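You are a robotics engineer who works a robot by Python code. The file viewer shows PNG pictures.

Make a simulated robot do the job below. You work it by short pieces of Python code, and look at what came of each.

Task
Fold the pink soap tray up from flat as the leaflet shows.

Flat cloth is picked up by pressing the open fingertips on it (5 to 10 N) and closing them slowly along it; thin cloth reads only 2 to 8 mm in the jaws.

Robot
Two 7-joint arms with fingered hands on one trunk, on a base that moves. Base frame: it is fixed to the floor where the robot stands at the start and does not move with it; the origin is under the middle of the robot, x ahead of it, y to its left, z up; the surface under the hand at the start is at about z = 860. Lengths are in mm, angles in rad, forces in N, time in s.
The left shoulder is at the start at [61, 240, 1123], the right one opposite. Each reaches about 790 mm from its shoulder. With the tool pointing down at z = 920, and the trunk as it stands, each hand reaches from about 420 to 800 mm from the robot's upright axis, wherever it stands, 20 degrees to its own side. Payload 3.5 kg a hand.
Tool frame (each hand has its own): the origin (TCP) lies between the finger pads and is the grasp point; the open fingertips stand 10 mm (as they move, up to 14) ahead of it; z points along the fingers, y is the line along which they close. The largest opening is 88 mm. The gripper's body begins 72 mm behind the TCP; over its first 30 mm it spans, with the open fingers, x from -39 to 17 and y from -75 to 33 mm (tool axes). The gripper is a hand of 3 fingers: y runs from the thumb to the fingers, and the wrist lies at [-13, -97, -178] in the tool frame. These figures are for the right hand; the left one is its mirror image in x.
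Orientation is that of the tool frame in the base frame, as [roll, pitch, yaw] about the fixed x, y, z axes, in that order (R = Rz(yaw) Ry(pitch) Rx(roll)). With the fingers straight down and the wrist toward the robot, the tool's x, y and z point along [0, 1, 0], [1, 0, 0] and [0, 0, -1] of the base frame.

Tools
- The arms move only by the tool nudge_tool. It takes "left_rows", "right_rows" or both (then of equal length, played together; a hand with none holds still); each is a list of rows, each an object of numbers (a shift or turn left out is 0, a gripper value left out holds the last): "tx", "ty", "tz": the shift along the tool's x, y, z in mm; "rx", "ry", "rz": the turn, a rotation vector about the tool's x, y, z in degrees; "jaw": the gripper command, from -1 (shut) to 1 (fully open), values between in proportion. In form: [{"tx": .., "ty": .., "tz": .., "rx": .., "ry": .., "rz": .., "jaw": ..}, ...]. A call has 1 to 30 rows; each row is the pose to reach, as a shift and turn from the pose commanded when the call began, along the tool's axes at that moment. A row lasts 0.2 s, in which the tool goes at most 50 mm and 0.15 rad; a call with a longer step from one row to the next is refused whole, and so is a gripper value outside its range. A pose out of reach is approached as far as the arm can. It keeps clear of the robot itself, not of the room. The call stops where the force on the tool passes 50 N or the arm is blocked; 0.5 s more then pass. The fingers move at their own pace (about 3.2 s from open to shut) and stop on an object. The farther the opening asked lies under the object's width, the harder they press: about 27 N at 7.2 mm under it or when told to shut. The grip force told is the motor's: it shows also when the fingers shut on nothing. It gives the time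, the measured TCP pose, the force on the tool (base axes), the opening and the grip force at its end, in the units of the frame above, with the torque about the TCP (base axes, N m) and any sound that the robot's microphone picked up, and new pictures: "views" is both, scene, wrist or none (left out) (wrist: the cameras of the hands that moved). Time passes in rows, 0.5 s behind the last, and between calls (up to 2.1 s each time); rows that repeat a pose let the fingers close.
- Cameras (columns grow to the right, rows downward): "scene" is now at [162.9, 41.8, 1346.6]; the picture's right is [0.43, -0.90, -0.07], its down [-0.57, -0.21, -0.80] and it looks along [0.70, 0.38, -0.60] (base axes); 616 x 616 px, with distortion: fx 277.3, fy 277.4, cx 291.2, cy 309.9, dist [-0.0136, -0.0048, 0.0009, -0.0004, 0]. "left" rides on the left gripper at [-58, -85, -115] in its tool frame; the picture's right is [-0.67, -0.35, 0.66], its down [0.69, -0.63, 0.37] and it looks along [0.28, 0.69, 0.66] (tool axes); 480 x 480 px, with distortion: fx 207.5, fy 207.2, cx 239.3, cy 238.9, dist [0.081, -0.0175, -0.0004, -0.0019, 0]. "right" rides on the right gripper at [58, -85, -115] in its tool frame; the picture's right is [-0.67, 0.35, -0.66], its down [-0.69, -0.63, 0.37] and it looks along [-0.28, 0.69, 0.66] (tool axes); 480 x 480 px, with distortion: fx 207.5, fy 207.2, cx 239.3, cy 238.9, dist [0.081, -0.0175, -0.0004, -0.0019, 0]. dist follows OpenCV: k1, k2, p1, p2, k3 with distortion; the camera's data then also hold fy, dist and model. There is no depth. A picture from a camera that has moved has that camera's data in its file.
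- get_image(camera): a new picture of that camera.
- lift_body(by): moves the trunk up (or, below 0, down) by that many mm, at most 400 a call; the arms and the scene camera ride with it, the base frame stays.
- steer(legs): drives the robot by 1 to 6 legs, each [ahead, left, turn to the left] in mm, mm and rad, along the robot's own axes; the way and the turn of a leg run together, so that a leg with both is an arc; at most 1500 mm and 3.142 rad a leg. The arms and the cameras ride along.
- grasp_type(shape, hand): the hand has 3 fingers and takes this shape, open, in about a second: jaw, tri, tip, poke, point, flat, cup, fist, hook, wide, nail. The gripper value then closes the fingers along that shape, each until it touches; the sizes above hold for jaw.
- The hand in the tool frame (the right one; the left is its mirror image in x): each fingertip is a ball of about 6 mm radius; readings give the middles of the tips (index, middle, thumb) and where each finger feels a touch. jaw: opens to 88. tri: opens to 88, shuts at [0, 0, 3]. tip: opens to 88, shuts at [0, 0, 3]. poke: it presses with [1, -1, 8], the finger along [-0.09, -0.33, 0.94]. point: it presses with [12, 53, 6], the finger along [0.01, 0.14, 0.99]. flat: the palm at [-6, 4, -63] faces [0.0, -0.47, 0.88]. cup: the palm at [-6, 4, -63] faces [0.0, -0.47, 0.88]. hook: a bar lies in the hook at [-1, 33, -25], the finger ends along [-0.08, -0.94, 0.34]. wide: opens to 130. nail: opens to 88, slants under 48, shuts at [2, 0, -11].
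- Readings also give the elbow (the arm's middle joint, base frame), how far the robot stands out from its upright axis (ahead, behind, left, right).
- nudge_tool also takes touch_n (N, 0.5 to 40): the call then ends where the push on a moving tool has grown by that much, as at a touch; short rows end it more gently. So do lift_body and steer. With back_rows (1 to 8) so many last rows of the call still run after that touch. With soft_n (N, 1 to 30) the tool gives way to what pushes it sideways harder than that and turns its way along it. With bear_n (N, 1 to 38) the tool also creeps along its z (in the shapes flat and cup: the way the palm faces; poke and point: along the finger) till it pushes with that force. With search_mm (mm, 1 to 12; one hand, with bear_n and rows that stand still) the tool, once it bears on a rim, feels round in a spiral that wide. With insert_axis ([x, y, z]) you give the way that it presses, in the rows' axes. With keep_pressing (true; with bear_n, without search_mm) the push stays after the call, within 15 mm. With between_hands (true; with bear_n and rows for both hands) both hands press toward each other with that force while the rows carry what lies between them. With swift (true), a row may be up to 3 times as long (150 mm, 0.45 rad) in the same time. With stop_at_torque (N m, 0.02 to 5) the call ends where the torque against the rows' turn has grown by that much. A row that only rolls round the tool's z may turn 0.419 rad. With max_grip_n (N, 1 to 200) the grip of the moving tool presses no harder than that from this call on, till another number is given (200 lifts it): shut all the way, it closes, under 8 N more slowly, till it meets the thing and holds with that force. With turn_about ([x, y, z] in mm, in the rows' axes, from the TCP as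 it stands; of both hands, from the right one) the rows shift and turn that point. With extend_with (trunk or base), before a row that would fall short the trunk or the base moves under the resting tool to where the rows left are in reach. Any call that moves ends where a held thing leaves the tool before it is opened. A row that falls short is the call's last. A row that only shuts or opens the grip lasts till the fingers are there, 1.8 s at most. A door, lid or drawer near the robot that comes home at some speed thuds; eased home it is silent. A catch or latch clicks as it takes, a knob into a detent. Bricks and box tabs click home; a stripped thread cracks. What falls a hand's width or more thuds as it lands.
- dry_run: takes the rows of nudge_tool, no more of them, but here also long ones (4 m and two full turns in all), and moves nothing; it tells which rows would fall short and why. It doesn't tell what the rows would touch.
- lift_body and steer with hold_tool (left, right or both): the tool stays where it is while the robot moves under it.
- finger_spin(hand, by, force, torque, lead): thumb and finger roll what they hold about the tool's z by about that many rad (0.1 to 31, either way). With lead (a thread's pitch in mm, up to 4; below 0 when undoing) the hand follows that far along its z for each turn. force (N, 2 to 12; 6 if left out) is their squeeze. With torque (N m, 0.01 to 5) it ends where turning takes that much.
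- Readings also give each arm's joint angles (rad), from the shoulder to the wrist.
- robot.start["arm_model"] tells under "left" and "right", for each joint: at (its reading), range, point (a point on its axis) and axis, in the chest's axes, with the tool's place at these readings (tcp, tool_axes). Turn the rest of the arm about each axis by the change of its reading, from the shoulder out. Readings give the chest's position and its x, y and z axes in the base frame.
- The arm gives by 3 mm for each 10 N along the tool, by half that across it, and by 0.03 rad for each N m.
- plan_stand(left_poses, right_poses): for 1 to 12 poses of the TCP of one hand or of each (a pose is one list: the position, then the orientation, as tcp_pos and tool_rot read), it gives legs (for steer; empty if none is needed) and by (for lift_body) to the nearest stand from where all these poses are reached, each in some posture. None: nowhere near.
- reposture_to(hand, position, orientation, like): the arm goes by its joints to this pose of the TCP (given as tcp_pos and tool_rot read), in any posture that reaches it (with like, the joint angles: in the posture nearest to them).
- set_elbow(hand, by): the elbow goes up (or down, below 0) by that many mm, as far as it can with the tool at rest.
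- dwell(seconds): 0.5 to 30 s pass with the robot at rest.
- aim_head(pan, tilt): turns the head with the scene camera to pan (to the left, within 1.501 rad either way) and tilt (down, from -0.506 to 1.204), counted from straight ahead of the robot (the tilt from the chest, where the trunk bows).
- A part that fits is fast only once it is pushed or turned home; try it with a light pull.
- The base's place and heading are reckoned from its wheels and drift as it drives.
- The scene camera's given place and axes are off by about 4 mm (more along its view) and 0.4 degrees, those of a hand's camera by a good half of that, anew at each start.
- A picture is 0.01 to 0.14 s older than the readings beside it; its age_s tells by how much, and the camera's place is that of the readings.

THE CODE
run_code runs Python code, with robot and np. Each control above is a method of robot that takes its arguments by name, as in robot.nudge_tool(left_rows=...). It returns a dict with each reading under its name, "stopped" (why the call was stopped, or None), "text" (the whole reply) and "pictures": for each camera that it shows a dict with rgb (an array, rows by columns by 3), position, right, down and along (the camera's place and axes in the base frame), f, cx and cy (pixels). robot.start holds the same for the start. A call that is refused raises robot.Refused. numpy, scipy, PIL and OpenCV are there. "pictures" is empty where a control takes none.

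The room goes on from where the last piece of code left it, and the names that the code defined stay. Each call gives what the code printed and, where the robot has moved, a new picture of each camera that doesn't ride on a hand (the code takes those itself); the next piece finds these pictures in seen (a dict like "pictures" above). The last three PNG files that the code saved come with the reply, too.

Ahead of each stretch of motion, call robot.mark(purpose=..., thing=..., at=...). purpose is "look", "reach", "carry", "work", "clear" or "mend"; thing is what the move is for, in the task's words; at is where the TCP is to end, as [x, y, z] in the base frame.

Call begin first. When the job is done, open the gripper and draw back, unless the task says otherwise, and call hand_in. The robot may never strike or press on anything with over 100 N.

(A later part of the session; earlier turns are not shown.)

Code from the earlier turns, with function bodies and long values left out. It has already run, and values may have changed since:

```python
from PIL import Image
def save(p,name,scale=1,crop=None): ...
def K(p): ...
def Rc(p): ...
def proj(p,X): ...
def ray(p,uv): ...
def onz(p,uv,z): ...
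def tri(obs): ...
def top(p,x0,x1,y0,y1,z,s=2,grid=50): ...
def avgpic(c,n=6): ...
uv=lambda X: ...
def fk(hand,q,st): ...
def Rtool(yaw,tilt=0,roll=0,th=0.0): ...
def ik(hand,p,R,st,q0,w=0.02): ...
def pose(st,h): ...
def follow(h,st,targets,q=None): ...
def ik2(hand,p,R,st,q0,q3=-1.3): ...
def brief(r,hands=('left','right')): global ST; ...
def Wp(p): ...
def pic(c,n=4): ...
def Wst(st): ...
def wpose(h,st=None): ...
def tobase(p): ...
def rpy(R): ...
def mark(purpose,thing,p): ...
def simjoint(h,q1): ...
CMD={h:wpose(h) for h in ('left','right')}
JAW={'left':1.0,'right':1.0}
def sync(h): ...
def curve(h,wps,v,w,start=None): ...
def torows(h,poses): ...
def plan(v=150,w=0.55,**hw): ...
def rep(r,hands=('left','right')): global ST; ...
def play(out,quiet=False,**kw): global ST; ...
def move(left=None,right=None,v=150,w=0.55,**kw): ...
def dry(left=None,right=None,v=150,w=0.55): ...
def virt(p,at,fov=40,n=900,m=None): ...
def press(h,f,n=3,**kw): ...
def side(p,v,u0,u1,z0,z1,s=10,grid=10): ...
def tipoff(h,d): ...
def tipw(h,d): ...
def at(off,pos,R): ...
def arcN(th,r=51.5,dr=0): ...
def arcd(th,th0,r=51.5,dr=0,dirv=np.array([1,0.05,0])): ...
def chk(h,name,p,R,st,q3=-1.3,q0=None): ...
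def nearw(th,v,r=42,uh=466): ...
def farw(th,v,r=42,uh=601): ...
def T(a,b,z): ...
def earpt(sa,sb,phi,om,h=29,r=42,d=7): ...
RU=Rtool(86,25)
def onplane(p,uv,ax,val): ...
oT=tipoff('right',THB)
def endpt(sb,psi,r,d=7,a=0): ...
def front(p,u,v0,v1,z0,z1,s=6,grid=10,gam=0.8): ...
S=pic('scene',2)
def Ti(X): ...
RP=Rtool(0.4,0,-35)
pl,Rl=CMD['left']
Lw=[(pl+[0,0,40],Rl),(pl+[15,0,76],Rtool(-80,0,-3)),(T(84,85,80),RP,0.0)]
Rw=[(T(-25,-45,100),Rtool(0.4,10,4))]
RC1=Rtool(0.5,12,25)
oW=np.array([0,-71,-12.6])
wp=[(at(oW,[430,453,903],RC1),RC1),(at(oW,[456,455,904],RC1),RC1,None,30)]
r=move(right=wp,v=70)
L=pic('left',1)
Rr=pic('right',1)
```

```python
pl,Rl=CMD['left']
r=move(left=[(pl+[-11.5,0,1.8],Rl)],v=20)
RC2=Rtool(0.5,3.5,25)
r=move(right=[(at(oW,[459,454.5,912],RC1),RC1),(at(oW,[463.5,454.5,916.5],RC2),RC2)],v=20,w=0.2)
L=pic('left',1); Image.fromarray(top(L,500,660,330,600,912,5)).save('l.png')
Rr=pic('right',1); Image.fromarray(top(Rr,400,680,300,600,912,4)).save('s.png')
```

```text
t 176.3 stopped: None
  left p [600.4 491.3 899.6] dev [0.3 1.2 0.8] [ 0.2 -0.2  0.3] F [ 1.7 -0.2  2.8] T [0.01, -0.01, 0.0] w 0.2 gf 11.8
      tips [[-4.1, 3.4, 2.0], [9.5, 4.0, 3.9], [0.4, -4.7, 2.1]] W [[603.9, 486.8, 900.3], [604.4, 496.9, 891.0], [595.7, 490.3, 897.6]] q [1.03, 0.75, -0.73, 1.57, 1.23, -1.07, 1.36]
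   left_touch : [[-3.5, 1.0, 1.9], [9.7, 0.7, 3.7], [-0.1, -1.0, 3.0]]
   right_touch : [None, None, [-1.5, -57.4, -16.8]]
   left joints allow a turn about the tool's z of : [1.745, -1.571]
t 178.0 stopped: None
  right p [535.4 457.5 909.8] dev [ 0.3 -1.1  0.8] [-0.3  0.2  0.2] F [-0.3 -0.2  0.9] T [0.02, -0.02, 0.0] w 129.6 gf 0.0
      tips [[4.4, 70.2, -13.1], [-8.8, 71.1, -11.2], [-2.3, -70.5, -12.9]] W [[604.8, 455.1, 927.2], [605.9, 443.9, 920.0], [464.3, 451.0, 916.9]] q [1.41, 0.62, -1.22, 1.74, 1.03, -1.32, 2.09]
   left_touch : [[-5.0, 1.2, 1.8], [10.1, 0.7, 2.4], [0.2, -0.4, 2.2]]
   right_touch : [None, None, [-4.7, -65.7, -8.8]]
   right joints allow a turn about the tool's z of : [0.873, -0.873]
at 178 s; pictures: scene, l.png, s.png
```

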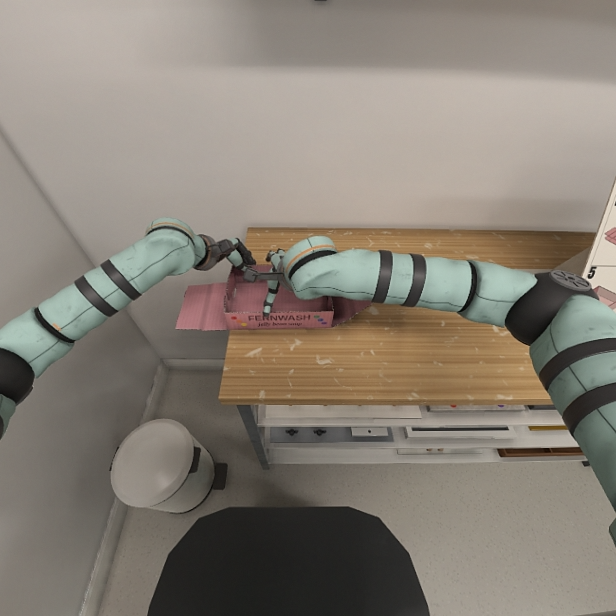

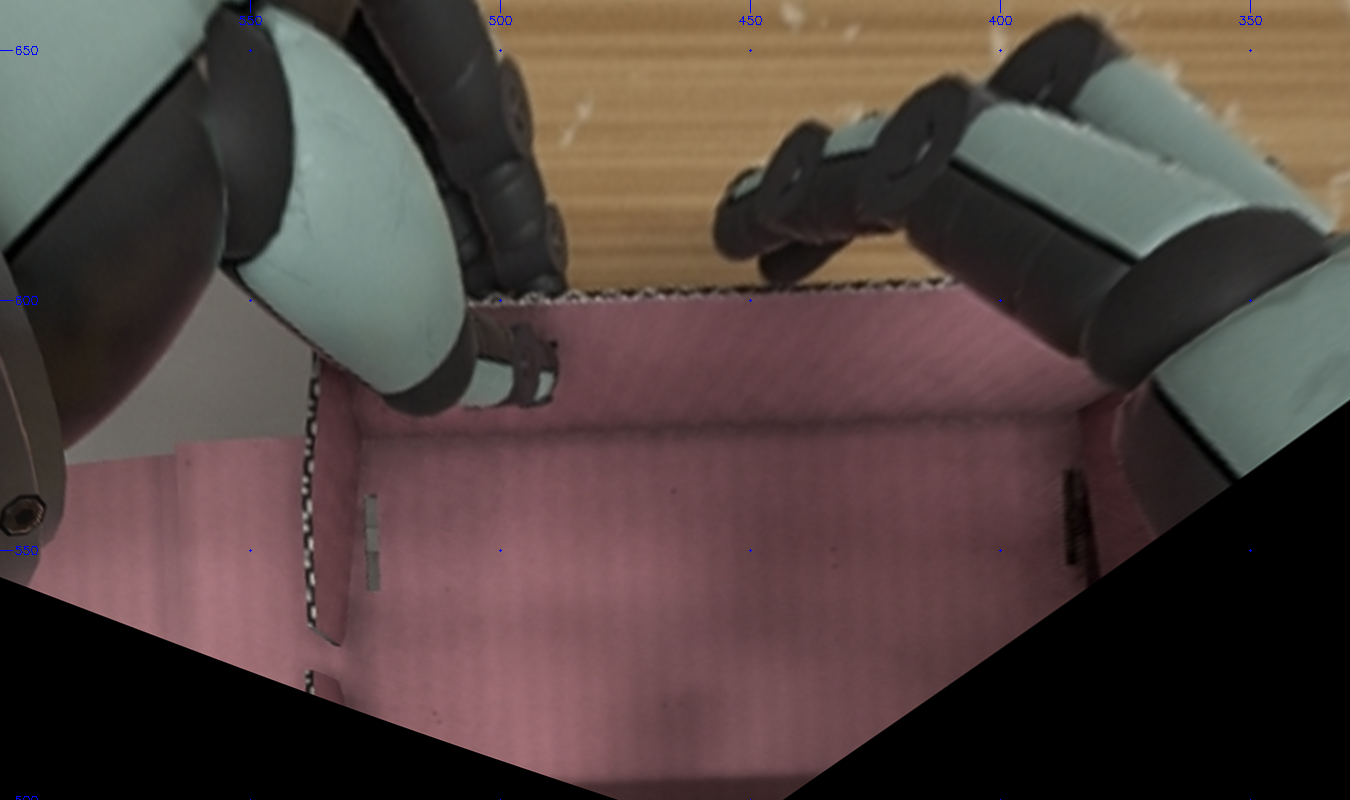

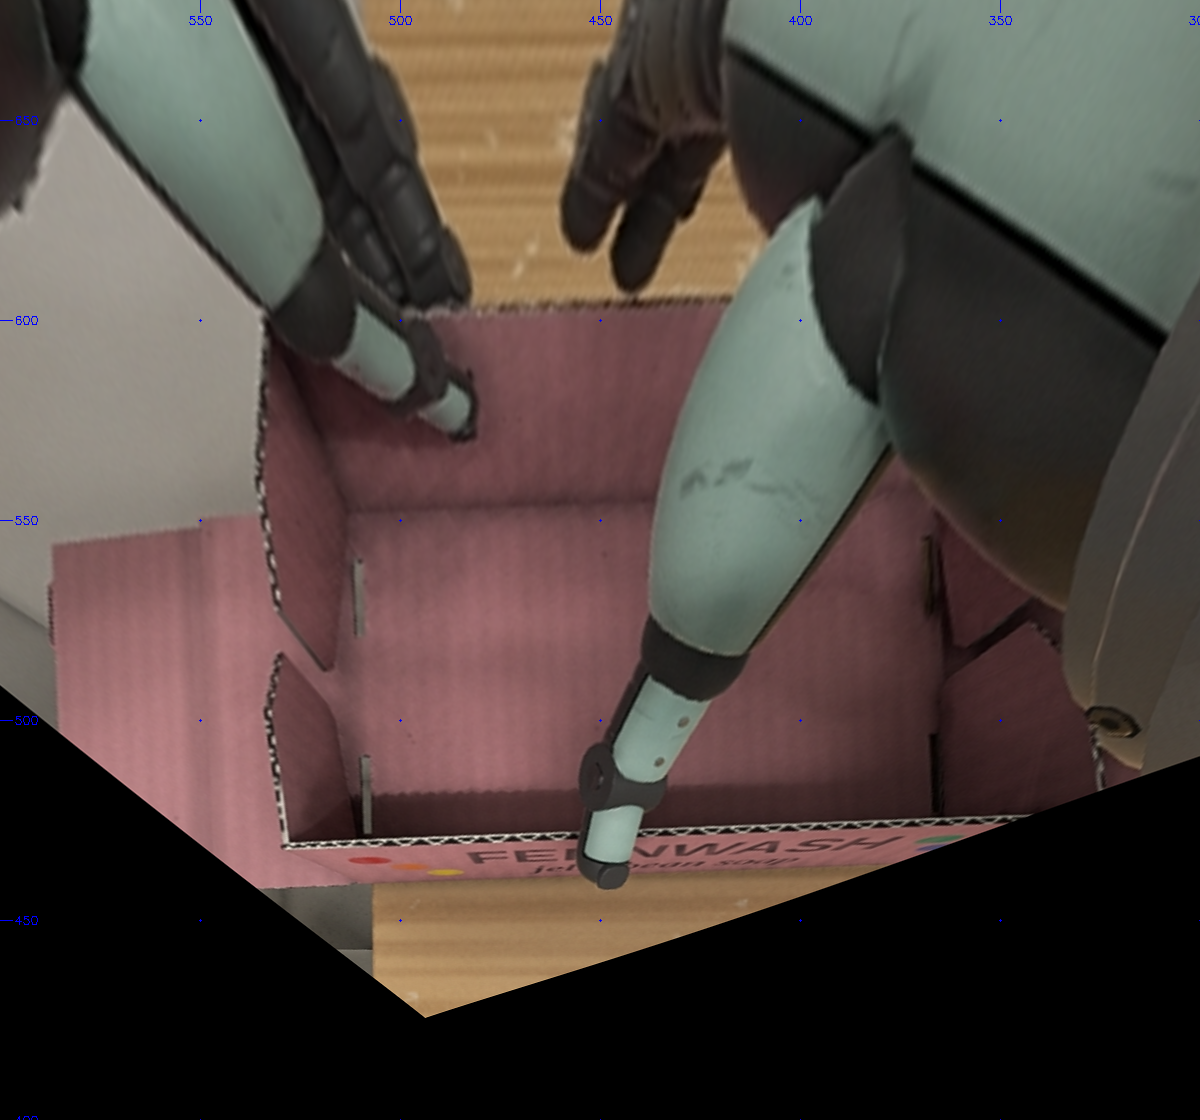

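```python
RC2=Rtool(0.5,2.0,25)
r=move(right=[(at(oW,[464.3,454.5,916.0],RC2),RC2)],v=8,w=0.05)
Rr_=wpose('right')[1]; ax=(Rr_.T@np.array([0,0,-1.])).tolist()
press('right',8,3,insert_axis=ax)
L=pic('left',1); Image.fromarray(top(L,500,660,330,600,912,5)).save('l.png')
```

```text
t 179.1 stopped: None
  right p [535.3 457.4 908. ] dev [-0.4 -1.9  1.2] [-0.3  0.3  0.3] F [-0.2 -0.5  0.1] T [-0.03, -0.02, 0.04] w 129.7 gf 0.0
      tips [[4.4, 70.2, -13.1], [-8.5, 72.6, -10.8], [0.0, -71.3, -13.1]] W [[605.1, 455.9, 923.6], [607.7, 445.1, 916.2], [463.7, 452.0, 918.0]] q [1.42, 0.61, -1.22, 1.72, 1.06, -1.31, 2.06]
   left_touch : [[-4.7, 1.4, 1.4], [10.5, 0.1, 2.4], [-0.3, -1.5, 2.2]]
   right_touch : [None, [-10.7, 68.1, -8.3], [-1.4, -67.8, -7.7]]
   right joints allow a turn about the tool's z of : [1.571, -0.873]
t 180.2 stopped: None
  right p [535.6 457.9 906.9] dev [-0.1 -1.5  0.1] [-0.3  0.4  0.3] F [ 1.  -1.1  5.7] T [-0.05, 0.23, 0.08] w 129.6 gf 0.1
      tips [[4.4, 70.2, -13.1], [-8.8, 72.2, -11.8], [1.1, -70.8, -13.2]] W [[605.4, 456.3, 922.4], [607.6, 444.9, 915.8], [464.5, 453.5, 917.6]] q [1.41, 0.61, -1.22, 1.72, 1.06, -1.3, 2.06]
   left_mean force : [0.53, -0.34, 3.02]
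   left_touch : [[-3.3, -0.1, 2.1], [10.1, 0.2, 2.7], [0.7, -2.4, 1.7]]
   right_mean force : [0.02, -0.44, 3.61]
   right_still pressing with : 8
   right_touch : [None, [-8.9, 67.0, -10.8], [-0.4, -67.3, -11.9]]
   right joints allow a turn about the tool's z of : [1.571, -0.873]
at 180 s; pictures: scene, l.png
```

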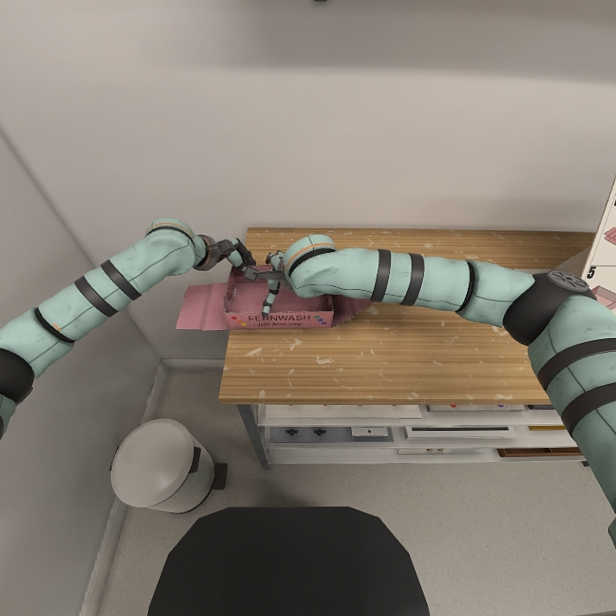

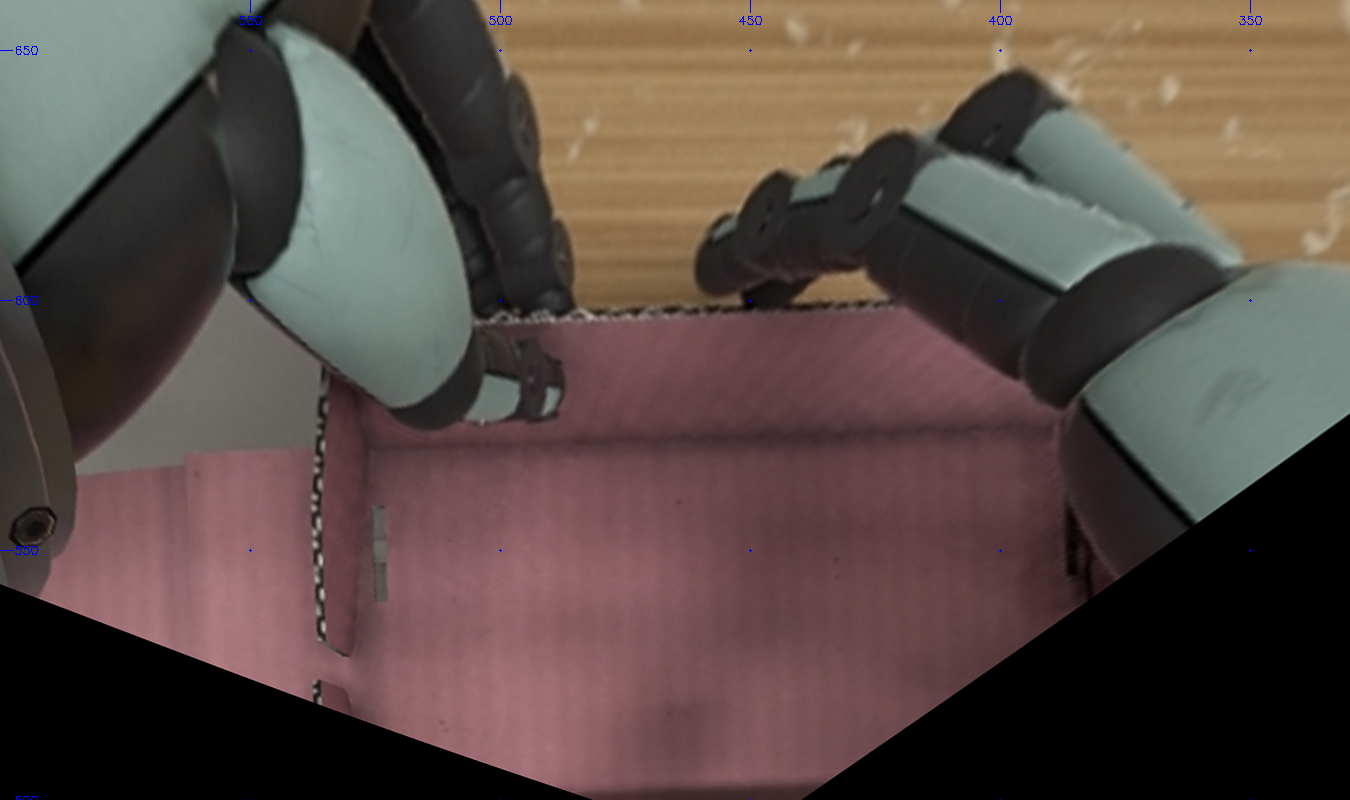

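```python
TC=np.array([534.5,429.5,860.]); TA=2.0
def oF(h,D): return np.array([2.0 if h=='left' else -2.0,D/2,3.0])
def jw(D): return float(np.clip((D-12)/44-1,-1,1))
def fwp(h,F,D,tau,dy=0):
    R=Rtool(TA+(-90+dy if h=='left' else 90-dy),tau); return (at(oF(h,D),F,R),R,jw(D))
def rollF(sb,g,r,d=9):
    t=np.radians(g); return T(0,sb*(103-r*np.sin(t)+d*np.cos(t)),52+r*np.cos(t)+d*np.sin(t))
mark('clear','far long wall of the tray',CMD['left'][0]+[0,25,45])
r=robot.nudge_tool(left_rows=[{'jaw':-0.3}]); JAW['left']=-0.3; rep(r); sync('left')
pl,Rl=CMD['left']
w0=[(pl+[0,12,42],Rl,0.0),fwp('left',T(0,215,55),100,35,20),fwp('left',T(0,236,10),100,42,12),fwp('left',T(0,232,-20),100,42,12)]
w1=[fwp('left',T(0,197,-20),100,42,12)]+[fwp('left',endpt(1,s,r_,d),100,42,12) for s,r_,d in ((10,91,14),(30,90,13),(50,90,11),(70,90,9),(90,90,7))]
dry(left=w0); dry(left=w0+w1)
```

```text
t 182.2 stopped: None
  left p [599.4 490.4 899.6] dev [-0.7  0.3  0.8] [0.3 0.1 0.2] F [-1.1  0.5 -0.6] T [-0.01, 0.05, 0.01] w 30.8 gf 0.1
      tips [[-4.9, 20.4, 3.5], [9.4, 20.7, 3.2], [-0.3, -22.0, 1.9]] W [[619.9, 484.5, 899.5], [620.0, 496.5, 891.6], [577.4, 488.8, 898.3]] q [1.03, 0.75, -0.73, 1.57, 1.23, -1.07, 1.36]
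  right p [535.8 457.4 902.9] dev [ 0.2 -0.5 -4. ] [-0.   0.6 -0.1] F [-1.  -0.6  8.4] T [-0.03, 0.49, 0.07] w 129.9 gf 0.1
      tips [[4.4, 70.2, -13.1], [-8.9, 71.2, -11.3], [1.1, -70.8, -13.2]] W [[605.8, 455.8, 917.6], [606.9, 444.5, 910.5], [464.8, 453.1, 914.3]] q [1.41, 0.61, -1.22, 1.71, 1.07, -1.3, 2.05]
   left_mean force : [-0.52, -0.16, 1.07]
   right_mean force : [0.12, 0.0, 6.96]
   right_still pressing with : 8
   right_touch : [None, [-9.0, 65.6, -11.4], [-0.2, -66.4, -12.0]]
   left joints allow a turn about the tool's z of : [1.745, -1.571]
18 rows: every row is in reach
left fingertips at the last pose, as now bent (base frame): [[356.0, 777.0, 819.0], [368.0, 783.0, 819.0], [346.0, 808.0, 791.0]]
24 rows: every row is in reach
left fingertips at the last pose, as now bent (base frame): [[385.0, 661.0, 930.0], [397.0, 668.0, 930.0], [375.0, 693.0, 902.0]]
at 182 s; pictures: scene
```

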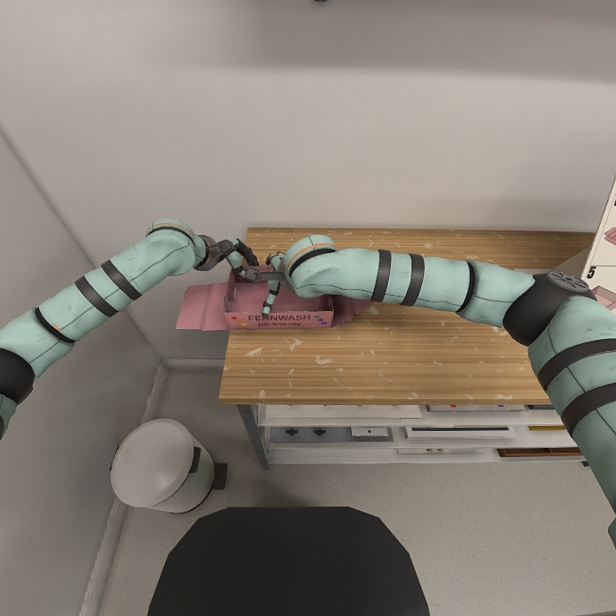

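```python
sync('right'); pr,Rr_=CMD['right']
mark('work','hold the long walls upright',pr+[0,0,1])
r=move(right=[(pr+[0,0,1.2],Rr_)],v=5)
mark('reach','left end wall of the tray',w1[0][0])
r=move(left=w0,v=130); rep(r,('right',))
Rr=pic('right',1); Image.fromarray(top(Rr,400,680,300,680,912,3.5)).save('s.png'); Image.fromarray(top(Rr,400,680,300,680,861.5,3.5)).save('r.png')
L=pic('left',1); save(virt(L,T(0,180,0),60,1000,800),'l.png')
```

```text
t 183.1 stopped: None
  right p [534.7 458.6 904.9] dev [-1.1  1.2  0.8] [ 0.  -0.3 -0.1] F [-1.1  0.6  6.3] T [-0.01, 0.43, -0.03] w 129.7 gf 0.1
      tips [[4.4, 70.2, -13.1], [-8.9, 71.2, -11.3], [0.2, -71.5, -13.0]] W [[604.6, 456.9, 920.0], [605.7, 445.6, 912.8], [463.0, 453.6, 915.5]] q [1.41, 0.61, -1.22, 1.71, 1.07, -1.3, 2.05]
   right_touch : [None, [-8.9, 64.9, -10.9], [-2.0, -65.8, -11.8]]
   right joints allow a turn about the tool's z of : [1.571, -0.873]
t 187.6 stopped: None
  left p [518.9 698.9 806.9] dev [ 3.9  0.1 -1.9] [-0.2 -0.2 -0.3] F [-0.  -0.6 -0.3] T [0.02, 0.03, 0.02] w 86.9 gf 0.2
      tips [[-4.7, 50.1, 1.1], [8.9, 49.4, 2.5], [0.3, -49.8, 0.4]] W [[523.2, 661.0, 839.7], [536.5, 663.9, 838.3], [510.6, 734.6, 773.2]] q [0.66, 0.65, 0.02, 0.86, 2.57, -1.89, -1.07]
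   right_touch : [None, [-8.7, 65.7, -10.3], [-0.3, -65.7, -10.9]]
   left joints allow a turn about the tool's z of : [0.524, -3.84]
t 187.6 stopped: None
  right p [534.7 458.9 905.2] dev [-1.1  1.5  1.1] [ 0.  -0.3 -0.2] F [-2.9 -0.4  7.1] T [-0.06, 0.43, 0.0] w 129.4 gf 0.1
      tips [[4.4, 70.2, -13.1], [-8.9, 71.2, -11.3], [0.2, -71.5, -13.0]] W [[604.6, 457.1, 920.3], [605.7, 445.7, 913.1], [462.9, 454.0, 915.8]] q [1.41, 0.61, -1.22, 1.71, 1.06, -1.3, 2.05]
   right_touch : [None, [-8.7, 65.7, -10.3], [-0.3, -65.7, -10.9]]
   left joints allow a turn about the tool's z of : [0.524, -3.84]
at 188 s; pictures: scene, s.png, r.png, l.png
```

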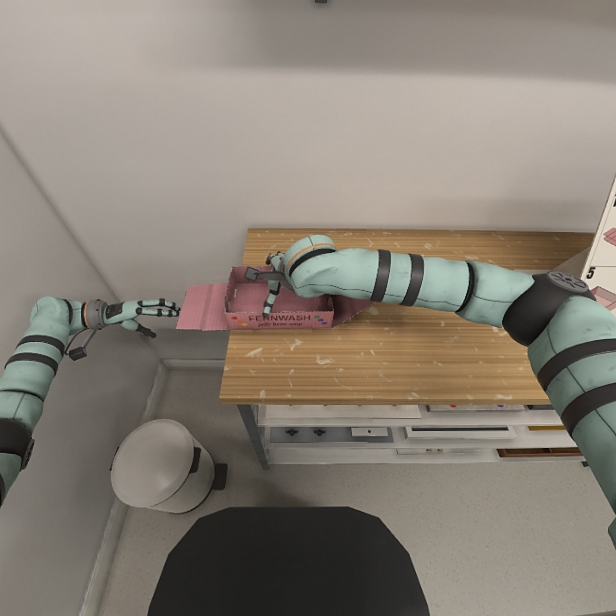

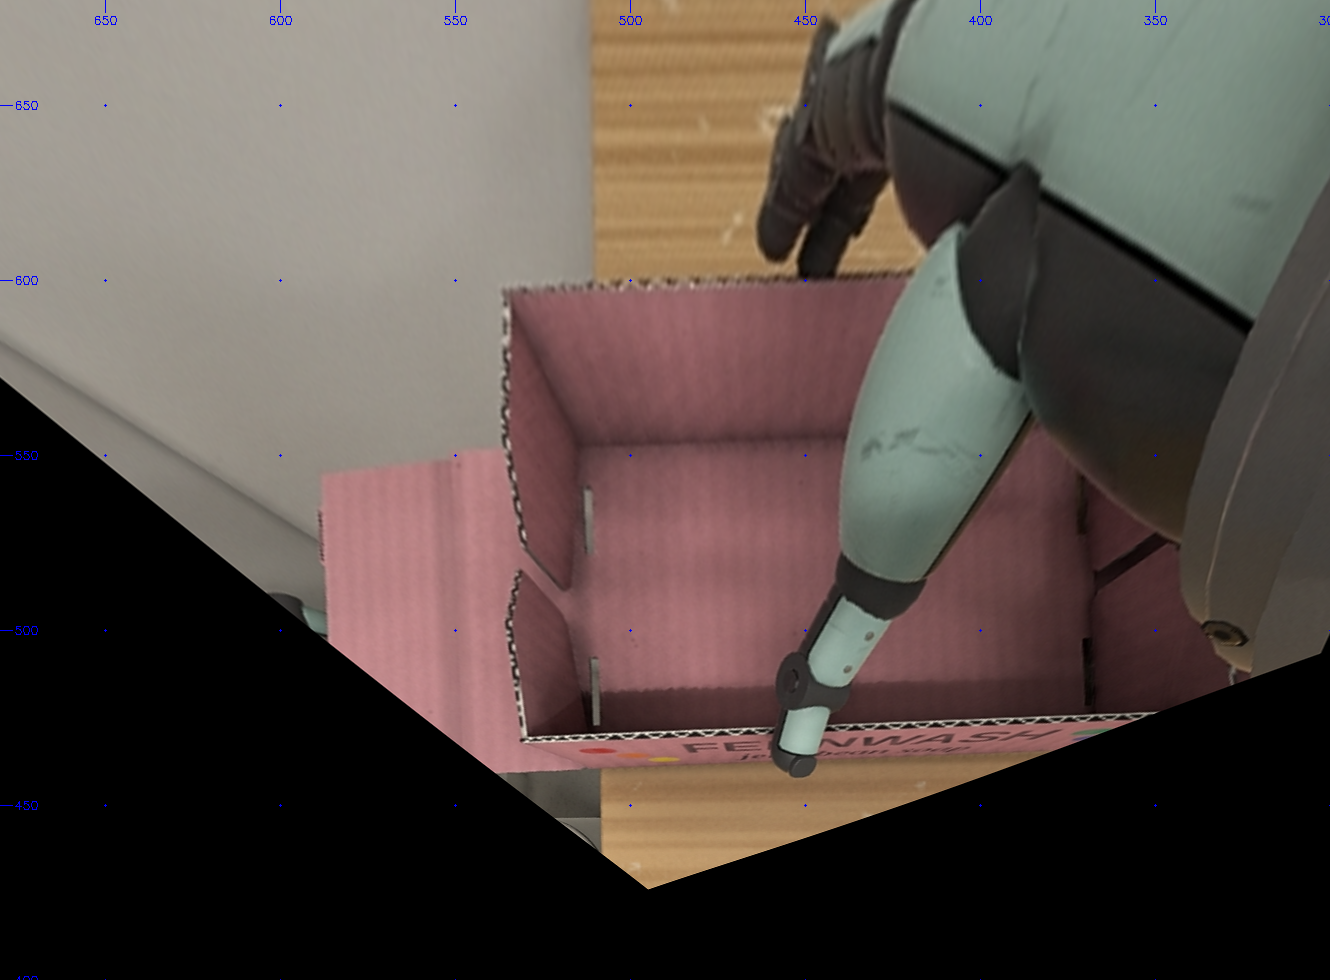

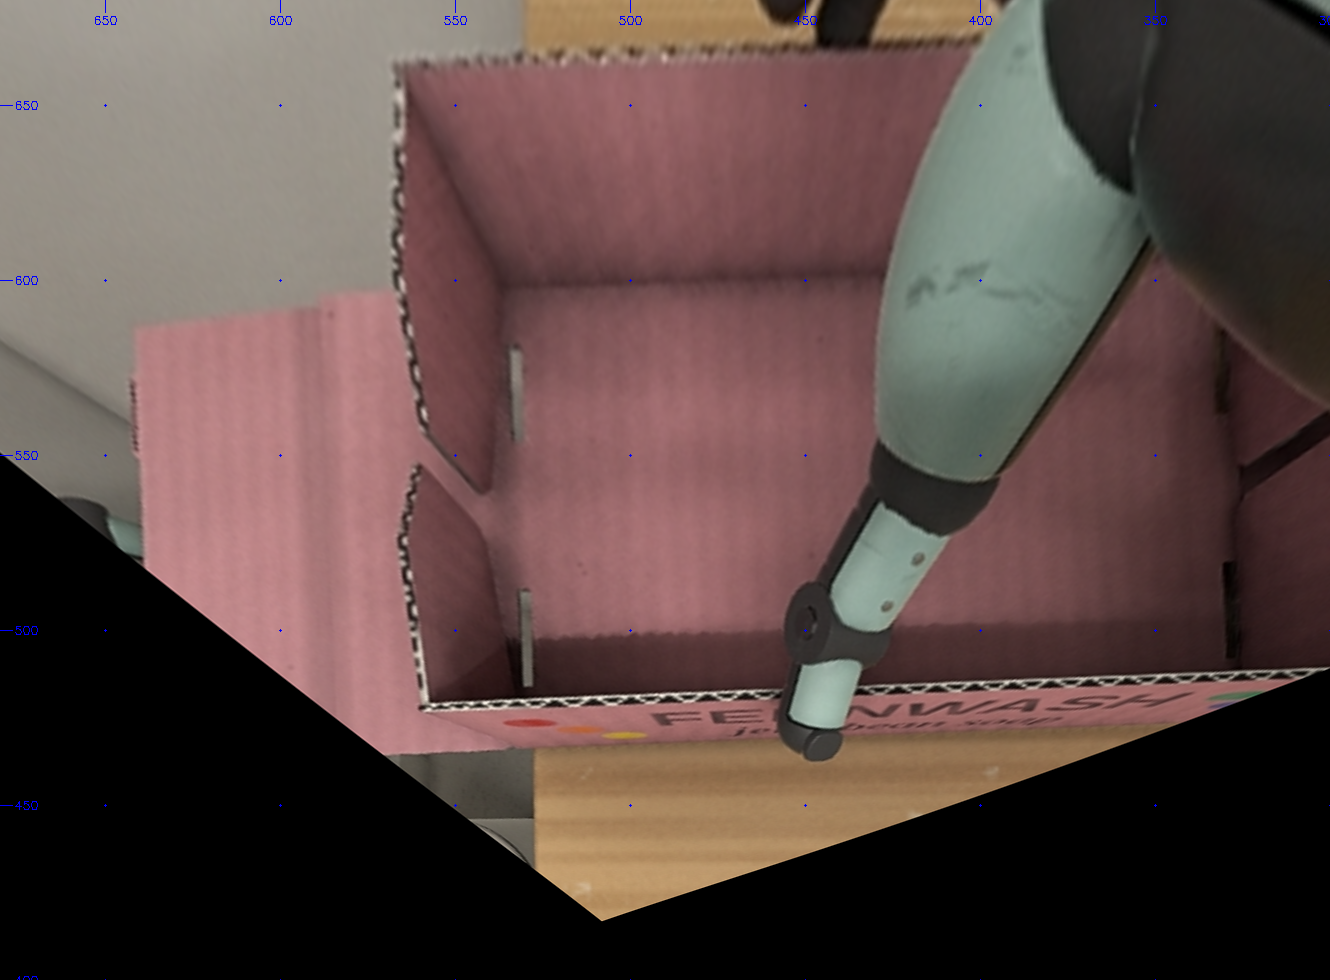

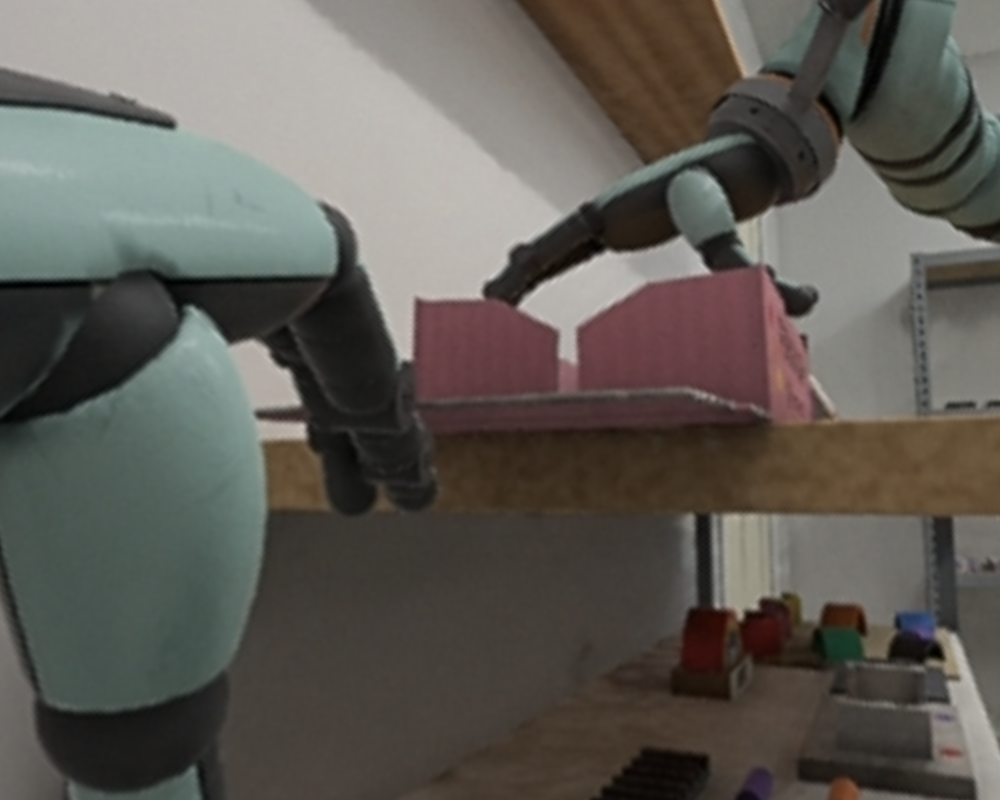

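```python
TC=np.array([536.5,430,860.]); TA=2.5
sync('left')
w1=[fwp('left',T(0,196,-20),100,42,12)]+[fwp('left',endpt(1,s,r_,d),100,42,12) for s,r_,d in ((10,90,14),(30,89,13),(50,89,11),(70,89,9),(92,90,7))]
mark('work','left end wall of the tray',w1[-1][0])
r=move(left=w1,v=55); rep(r,('right',))
def shots(sb):
    global S,L,Rr
    S=pic('scene',2); save(virt(S,T(0,sb*95,45),26,1000,800),'s.png')
    Rr=pic('right',1); save(virt(Rr,T(0,sb*95,40),65,1000,800),'r.png')
    L=pic('left',1); save(virt(L,T(0,sb*95,40),65,1000,800),'l.png')
shots(1)
```

```text
t 191.6 stopped: None
  left p [520.1 576.1 919.9] dev [ 0.1 -0.5 -0.1] [-0.1 -0.   0.2] F [-0.4 -0.1 -0.4] T [-0.03, -0.0, -0.03] w 86.4 gf 0.0
      tips [[-5.1, 49.2, 3.3], [8.9, 49.4, 2.5], [-0.8, -49.7, 1.5]] W [[525.0, 537.4, 950.5], [538.4, 541.3, 951.2], [510.2, 610.6, 885.4]] q [0.63, 0.61, -0.05, 1.49, 2.3, -1.48, -0.71]
   left_touch : [[-7.5, 54.9, 5.7], None, None]
   right_touch : [None, [-9.4, 65.7, -11.5], [-0.4, -66.8, -12.5]]
   left joints allow a turn about the tool's z of : [3.491, -2.618]
t 191.6 stopped: None
  right p [535.2 458.7 904.5] dev [-0.5  1.2  0.4] [-0.1 -0.3  0.1] F [-0.   0.4  6. ] T [-0.06, 0.3, 0.04] w 129.6 gf 0.1
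      tips [[4.4, 70.2, -13.1], [-10.0, 70.6, -10.6], [1.7, -70.6, -13.6]] W [[605.2, 457.2, 919.6], [605.7, 445.1, 911.3], [464.4, 454.6, 916.2]] q [1.41, 0.61, -1.22, 1.71, 1.06, -1.29, 2.05]
   left_touch : [[-7.5, 54.9, 5.7], None, None]
   right_touch : [None, [-9.4, 65.7, -11.5], [-0.4, -66.8, -12.5]]
   left joints allow a turn about the tool's z of : [3.491, -2.618]
at 192 s; pictures: scene, s.png, r.png, l.png
```

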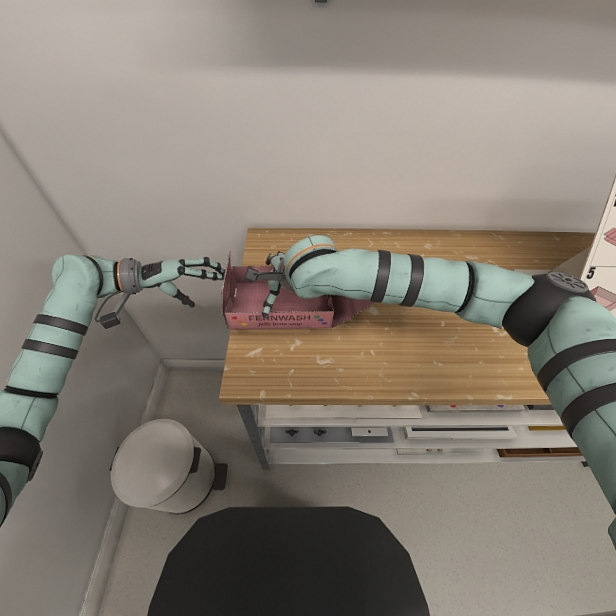

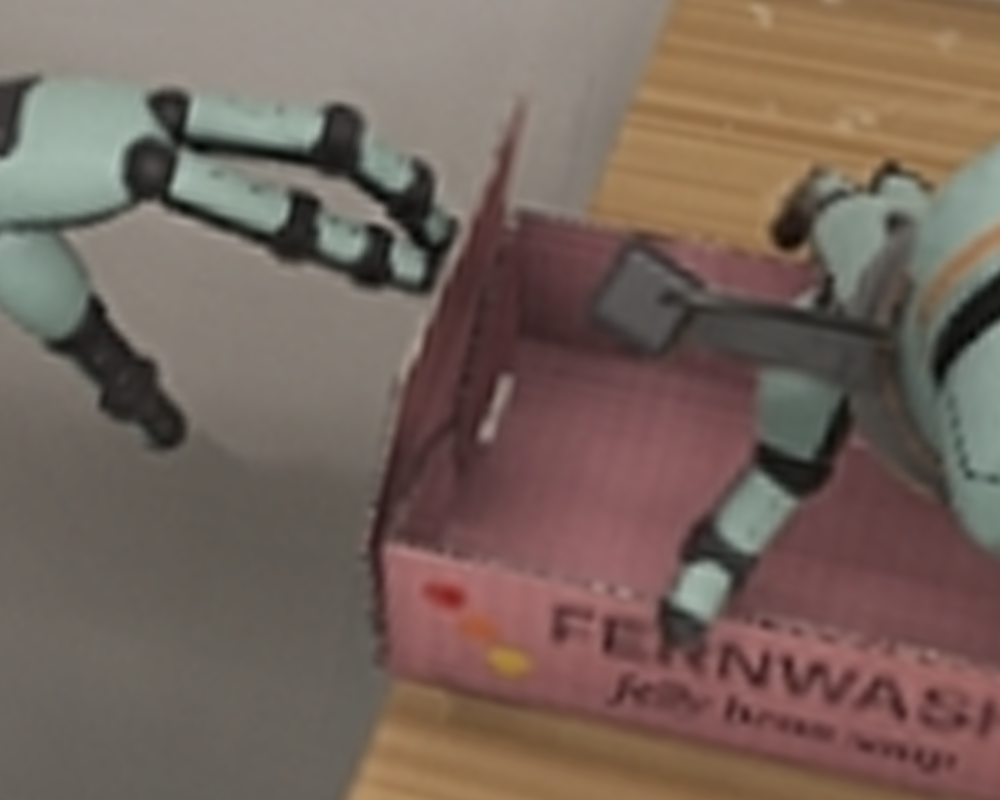

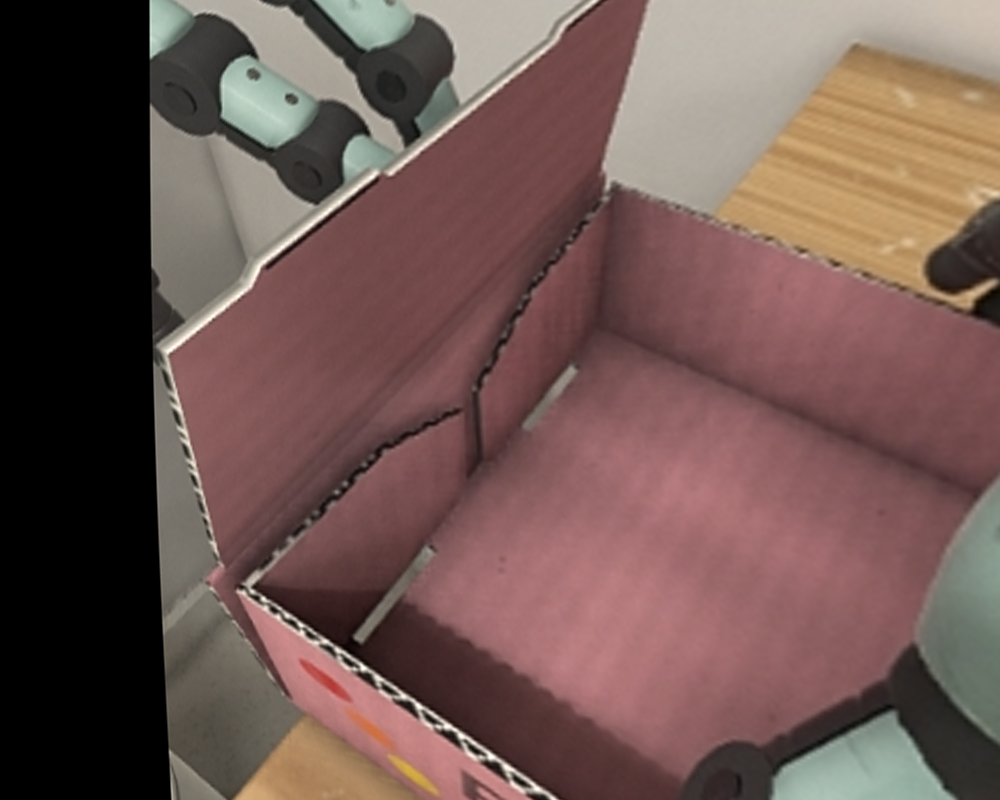

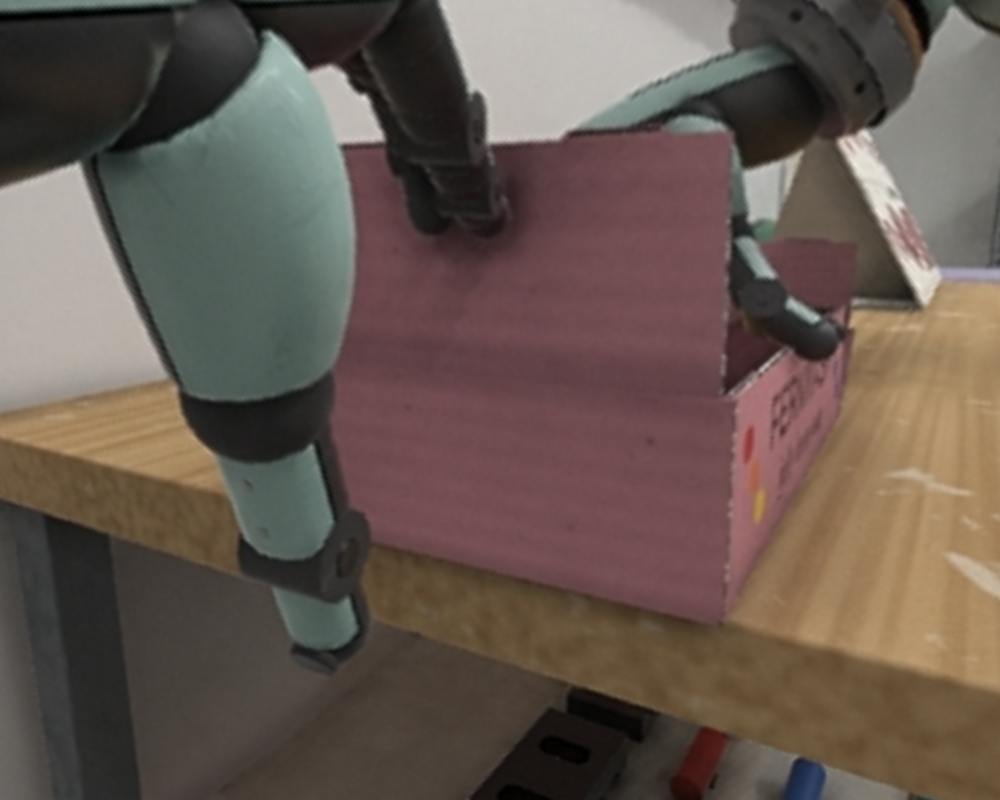

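```python
sync('left')
ROLL1=[(15,40,92,42,12),(32,40,82,42,11),(50,40,71,42,9),(70,38,60,40,6),(90,34,52,30,3)]
w2=[fwp('left',rollF(1,g,r_),D,tau,dy) for g,r_,D,tau,dy in ROLL1]
for (p_,R_,j),x in zip(w2,ROLL1): print(Ti(p_+R_@oF('left',x[2])),Ti(p_+R_@np.array([0,-x[2]/2,2])))
mark('work','left inner wall of the tray',T(0,102,30))
r=move(left=w2,v=30); rep(r,('right',))
shots(1)
```

```text
[ -0.  101.3  93. ] [-16.3 168.5  32.1]
[-0.  89.4 90.7] [-13.7 149.5  36.6]
[-0.  78.1 84.6] [-10.3 130.6  37.8]
[-0.  70.4 73.5] [ -6.9 116.5  35.7]
[ 0. 69. 61.] [ -4.4 114.4  35.9]
t 194.5 stopped: None
  left p [528.6 522.9 911.5] dev [-0.6  0.2  0.9] [ 0.1  0.1 -0.1] F [0.4 2.5 2. ] T [-0.0, -0.01, 0.01] w 35.3 gf 4.2
      tips [[-5.3, 26.0, 3.2], [9.0, 26.7, 3.7], [0.3, -17.8, 2.2]] W [[525.6, 498.4, 921.7], [539.9, 498.9, 921.6], [527.5, 537.2, 900.7]] q [0.83, 0.6, -0.25, 1.4, 2.23, -1.57, -0.61]
   left_touch : [[-4.8, 22.7, 8.2], [8.2, 26.9, 10.2], [-1.4, -14.0, 5.2]]
   right_touch : [None, [-9.7, 66.3, -10.7], [0.0, -64.8, -11.9]]
   left joints allow a turn about the tool's z of : [1.396, -2.618]
t 194.5 stopped: None
  right p [535.7 455.7 903.6] dev [-0.1 -1.7 -0.5] [-0.1 -0.3  0.1] F [-0.5 -2.   6.5] T [-0.04, 0.38, 0.02] w 129.8 gf 0.0
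      tips [[4.4, 70.2, -13.1], [-8.1, 71.1, -10.8], [2.2, -71.2, -13.1]] W [[605.6, 454.2, 918.7], [606.7, 443.8, 911.4], [464.3, 452.3, 915.0]] q [1.4, 0.61, -1.22, 1.71, 1.06, -1.29, 2.05]
   left_touch : [[-4.8, 22.7, 8.2], [8.2, 26.9, 10.2], [-1.4, -14.0, 5.2]]
   right_touch : [None, [-9.7, 66.3, -10.7], [0.0, -64.8, -11.9]]
   left joints allow a turn about the tool's z of : [1.396, -2.618]
at 194 s; pictures: scene, s.png, r.png, l.png
```

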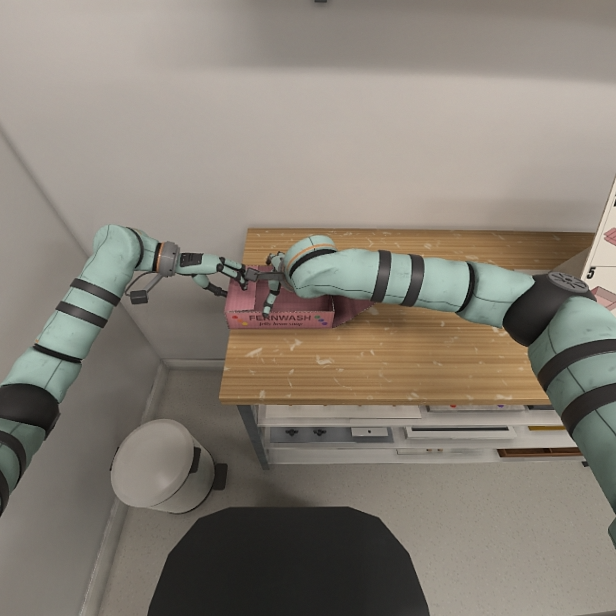

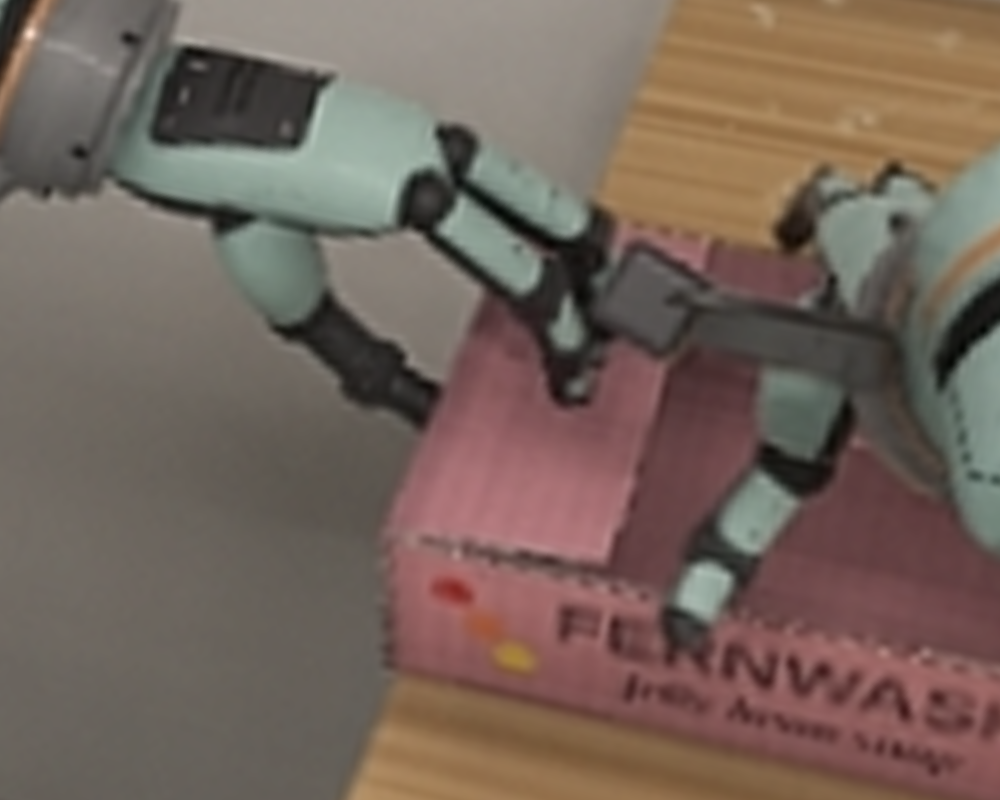

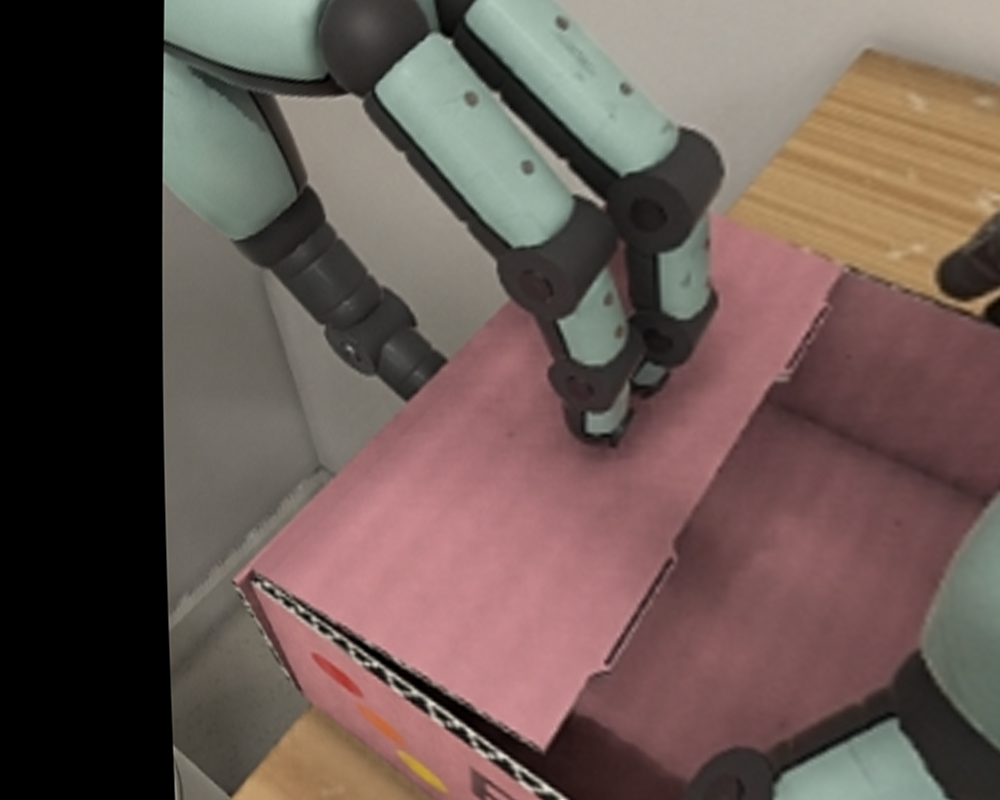

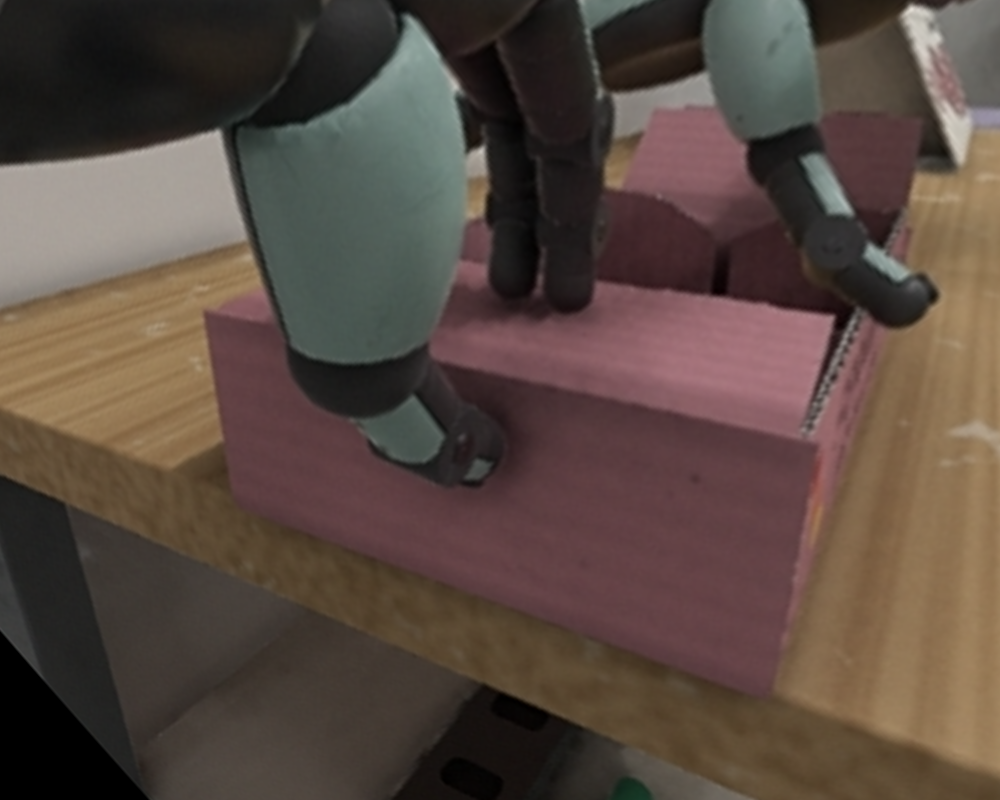

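```python
VR=virt(Rr,T(0,95,40),65,1000,800); print(onz(VR,[(233,581)],914),onz(VR,[(303,692)],861))
TC=np.array([536.5,427,860.])
ROLL2=[(108,32,45,21,2),(125,30,39,13,1),(150,28,30,4,0)]
w3=[fwp('left',rollF(1,g,r_),D,tau,dy) for g,r_,D,tau,dy in ROLL2]
for (p_,R_,j),x in zip(w3,ROLL2): print(Ti(p_+R_@oF('left',x[2])),Ti(p_+R_@np.array([0,-x[2]/2,2])))
pr,Rr_=CMD['right']
r=move(left=w3,right=[(pr+[0,-1,1.3],Rr_)],v=18,w=0.25)
shots(1)
```

```text
[[468.  530.7 914. ]] [[469.1 530.6 861. ]]
[-0.  69.8 50.7] [ -3.5 112.1  35.5]
[ 0.  73.3 42.2] [ -2.7 111.4  34.4]
[-0.  81.2 32.3] [ -2.  111.2  31.2]
t 197.0 stopped: None
  left p [529.2 524.  895.1] dev [-1.1  0.8  0.9] [ 0.1 -0.2  0. ] F [0.1 0.7 2.4] T [-0.02, -0.01, 0.0] w 22.5 gf 6.6
      tips [[-5.3, 15.6, 2.9], [9.6, 18.3, 3.0], [-0.4, -13.8, 2.0]] W [[524.7, 508.0, 893.2], [539.7, 505.9, 893.4], [528.3, 537.6, 892.2]] q [1.03, 0.67, -0.52, 1.42, 2.05, -1.71, -0.35]
  right p [535.1 457.  904.4] dev [-0.7  0.5 -1. ] [ 0.1 -0.6 -0. ] F [ 0.1 -0.   2.2] T [-0.03, 0.28, -0.04] w 129.7 gf 0.1
      tips [[4.4, 70.2, -13.1], [-8.1, 70.6, -12.2], [1.7, -71.4, -13.5]] W [[604.9, 455.3, 919.9], [605.4, 444.4, 913.9], [463.4, 453.0, 915.6]] q [1.4, 0.61, -1.22, 1.72, 1.06, -1.3, 2.06]
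   left_touch : [[-4.3, 11.6, 5.0], None, [-0.1, -8.6, 2.0]]
   right_touch : [None, [-9.0, 66.5, -12.3], [0.3, -65.1, -11.1]]
   left joints allow a turn about the tool's z of : [1.222, -1.92]
   right joints allow a turn about the tool's z of : [1.571, -0.873]
at 198 s; pictures: scene, s.png, r.png, l.png
```

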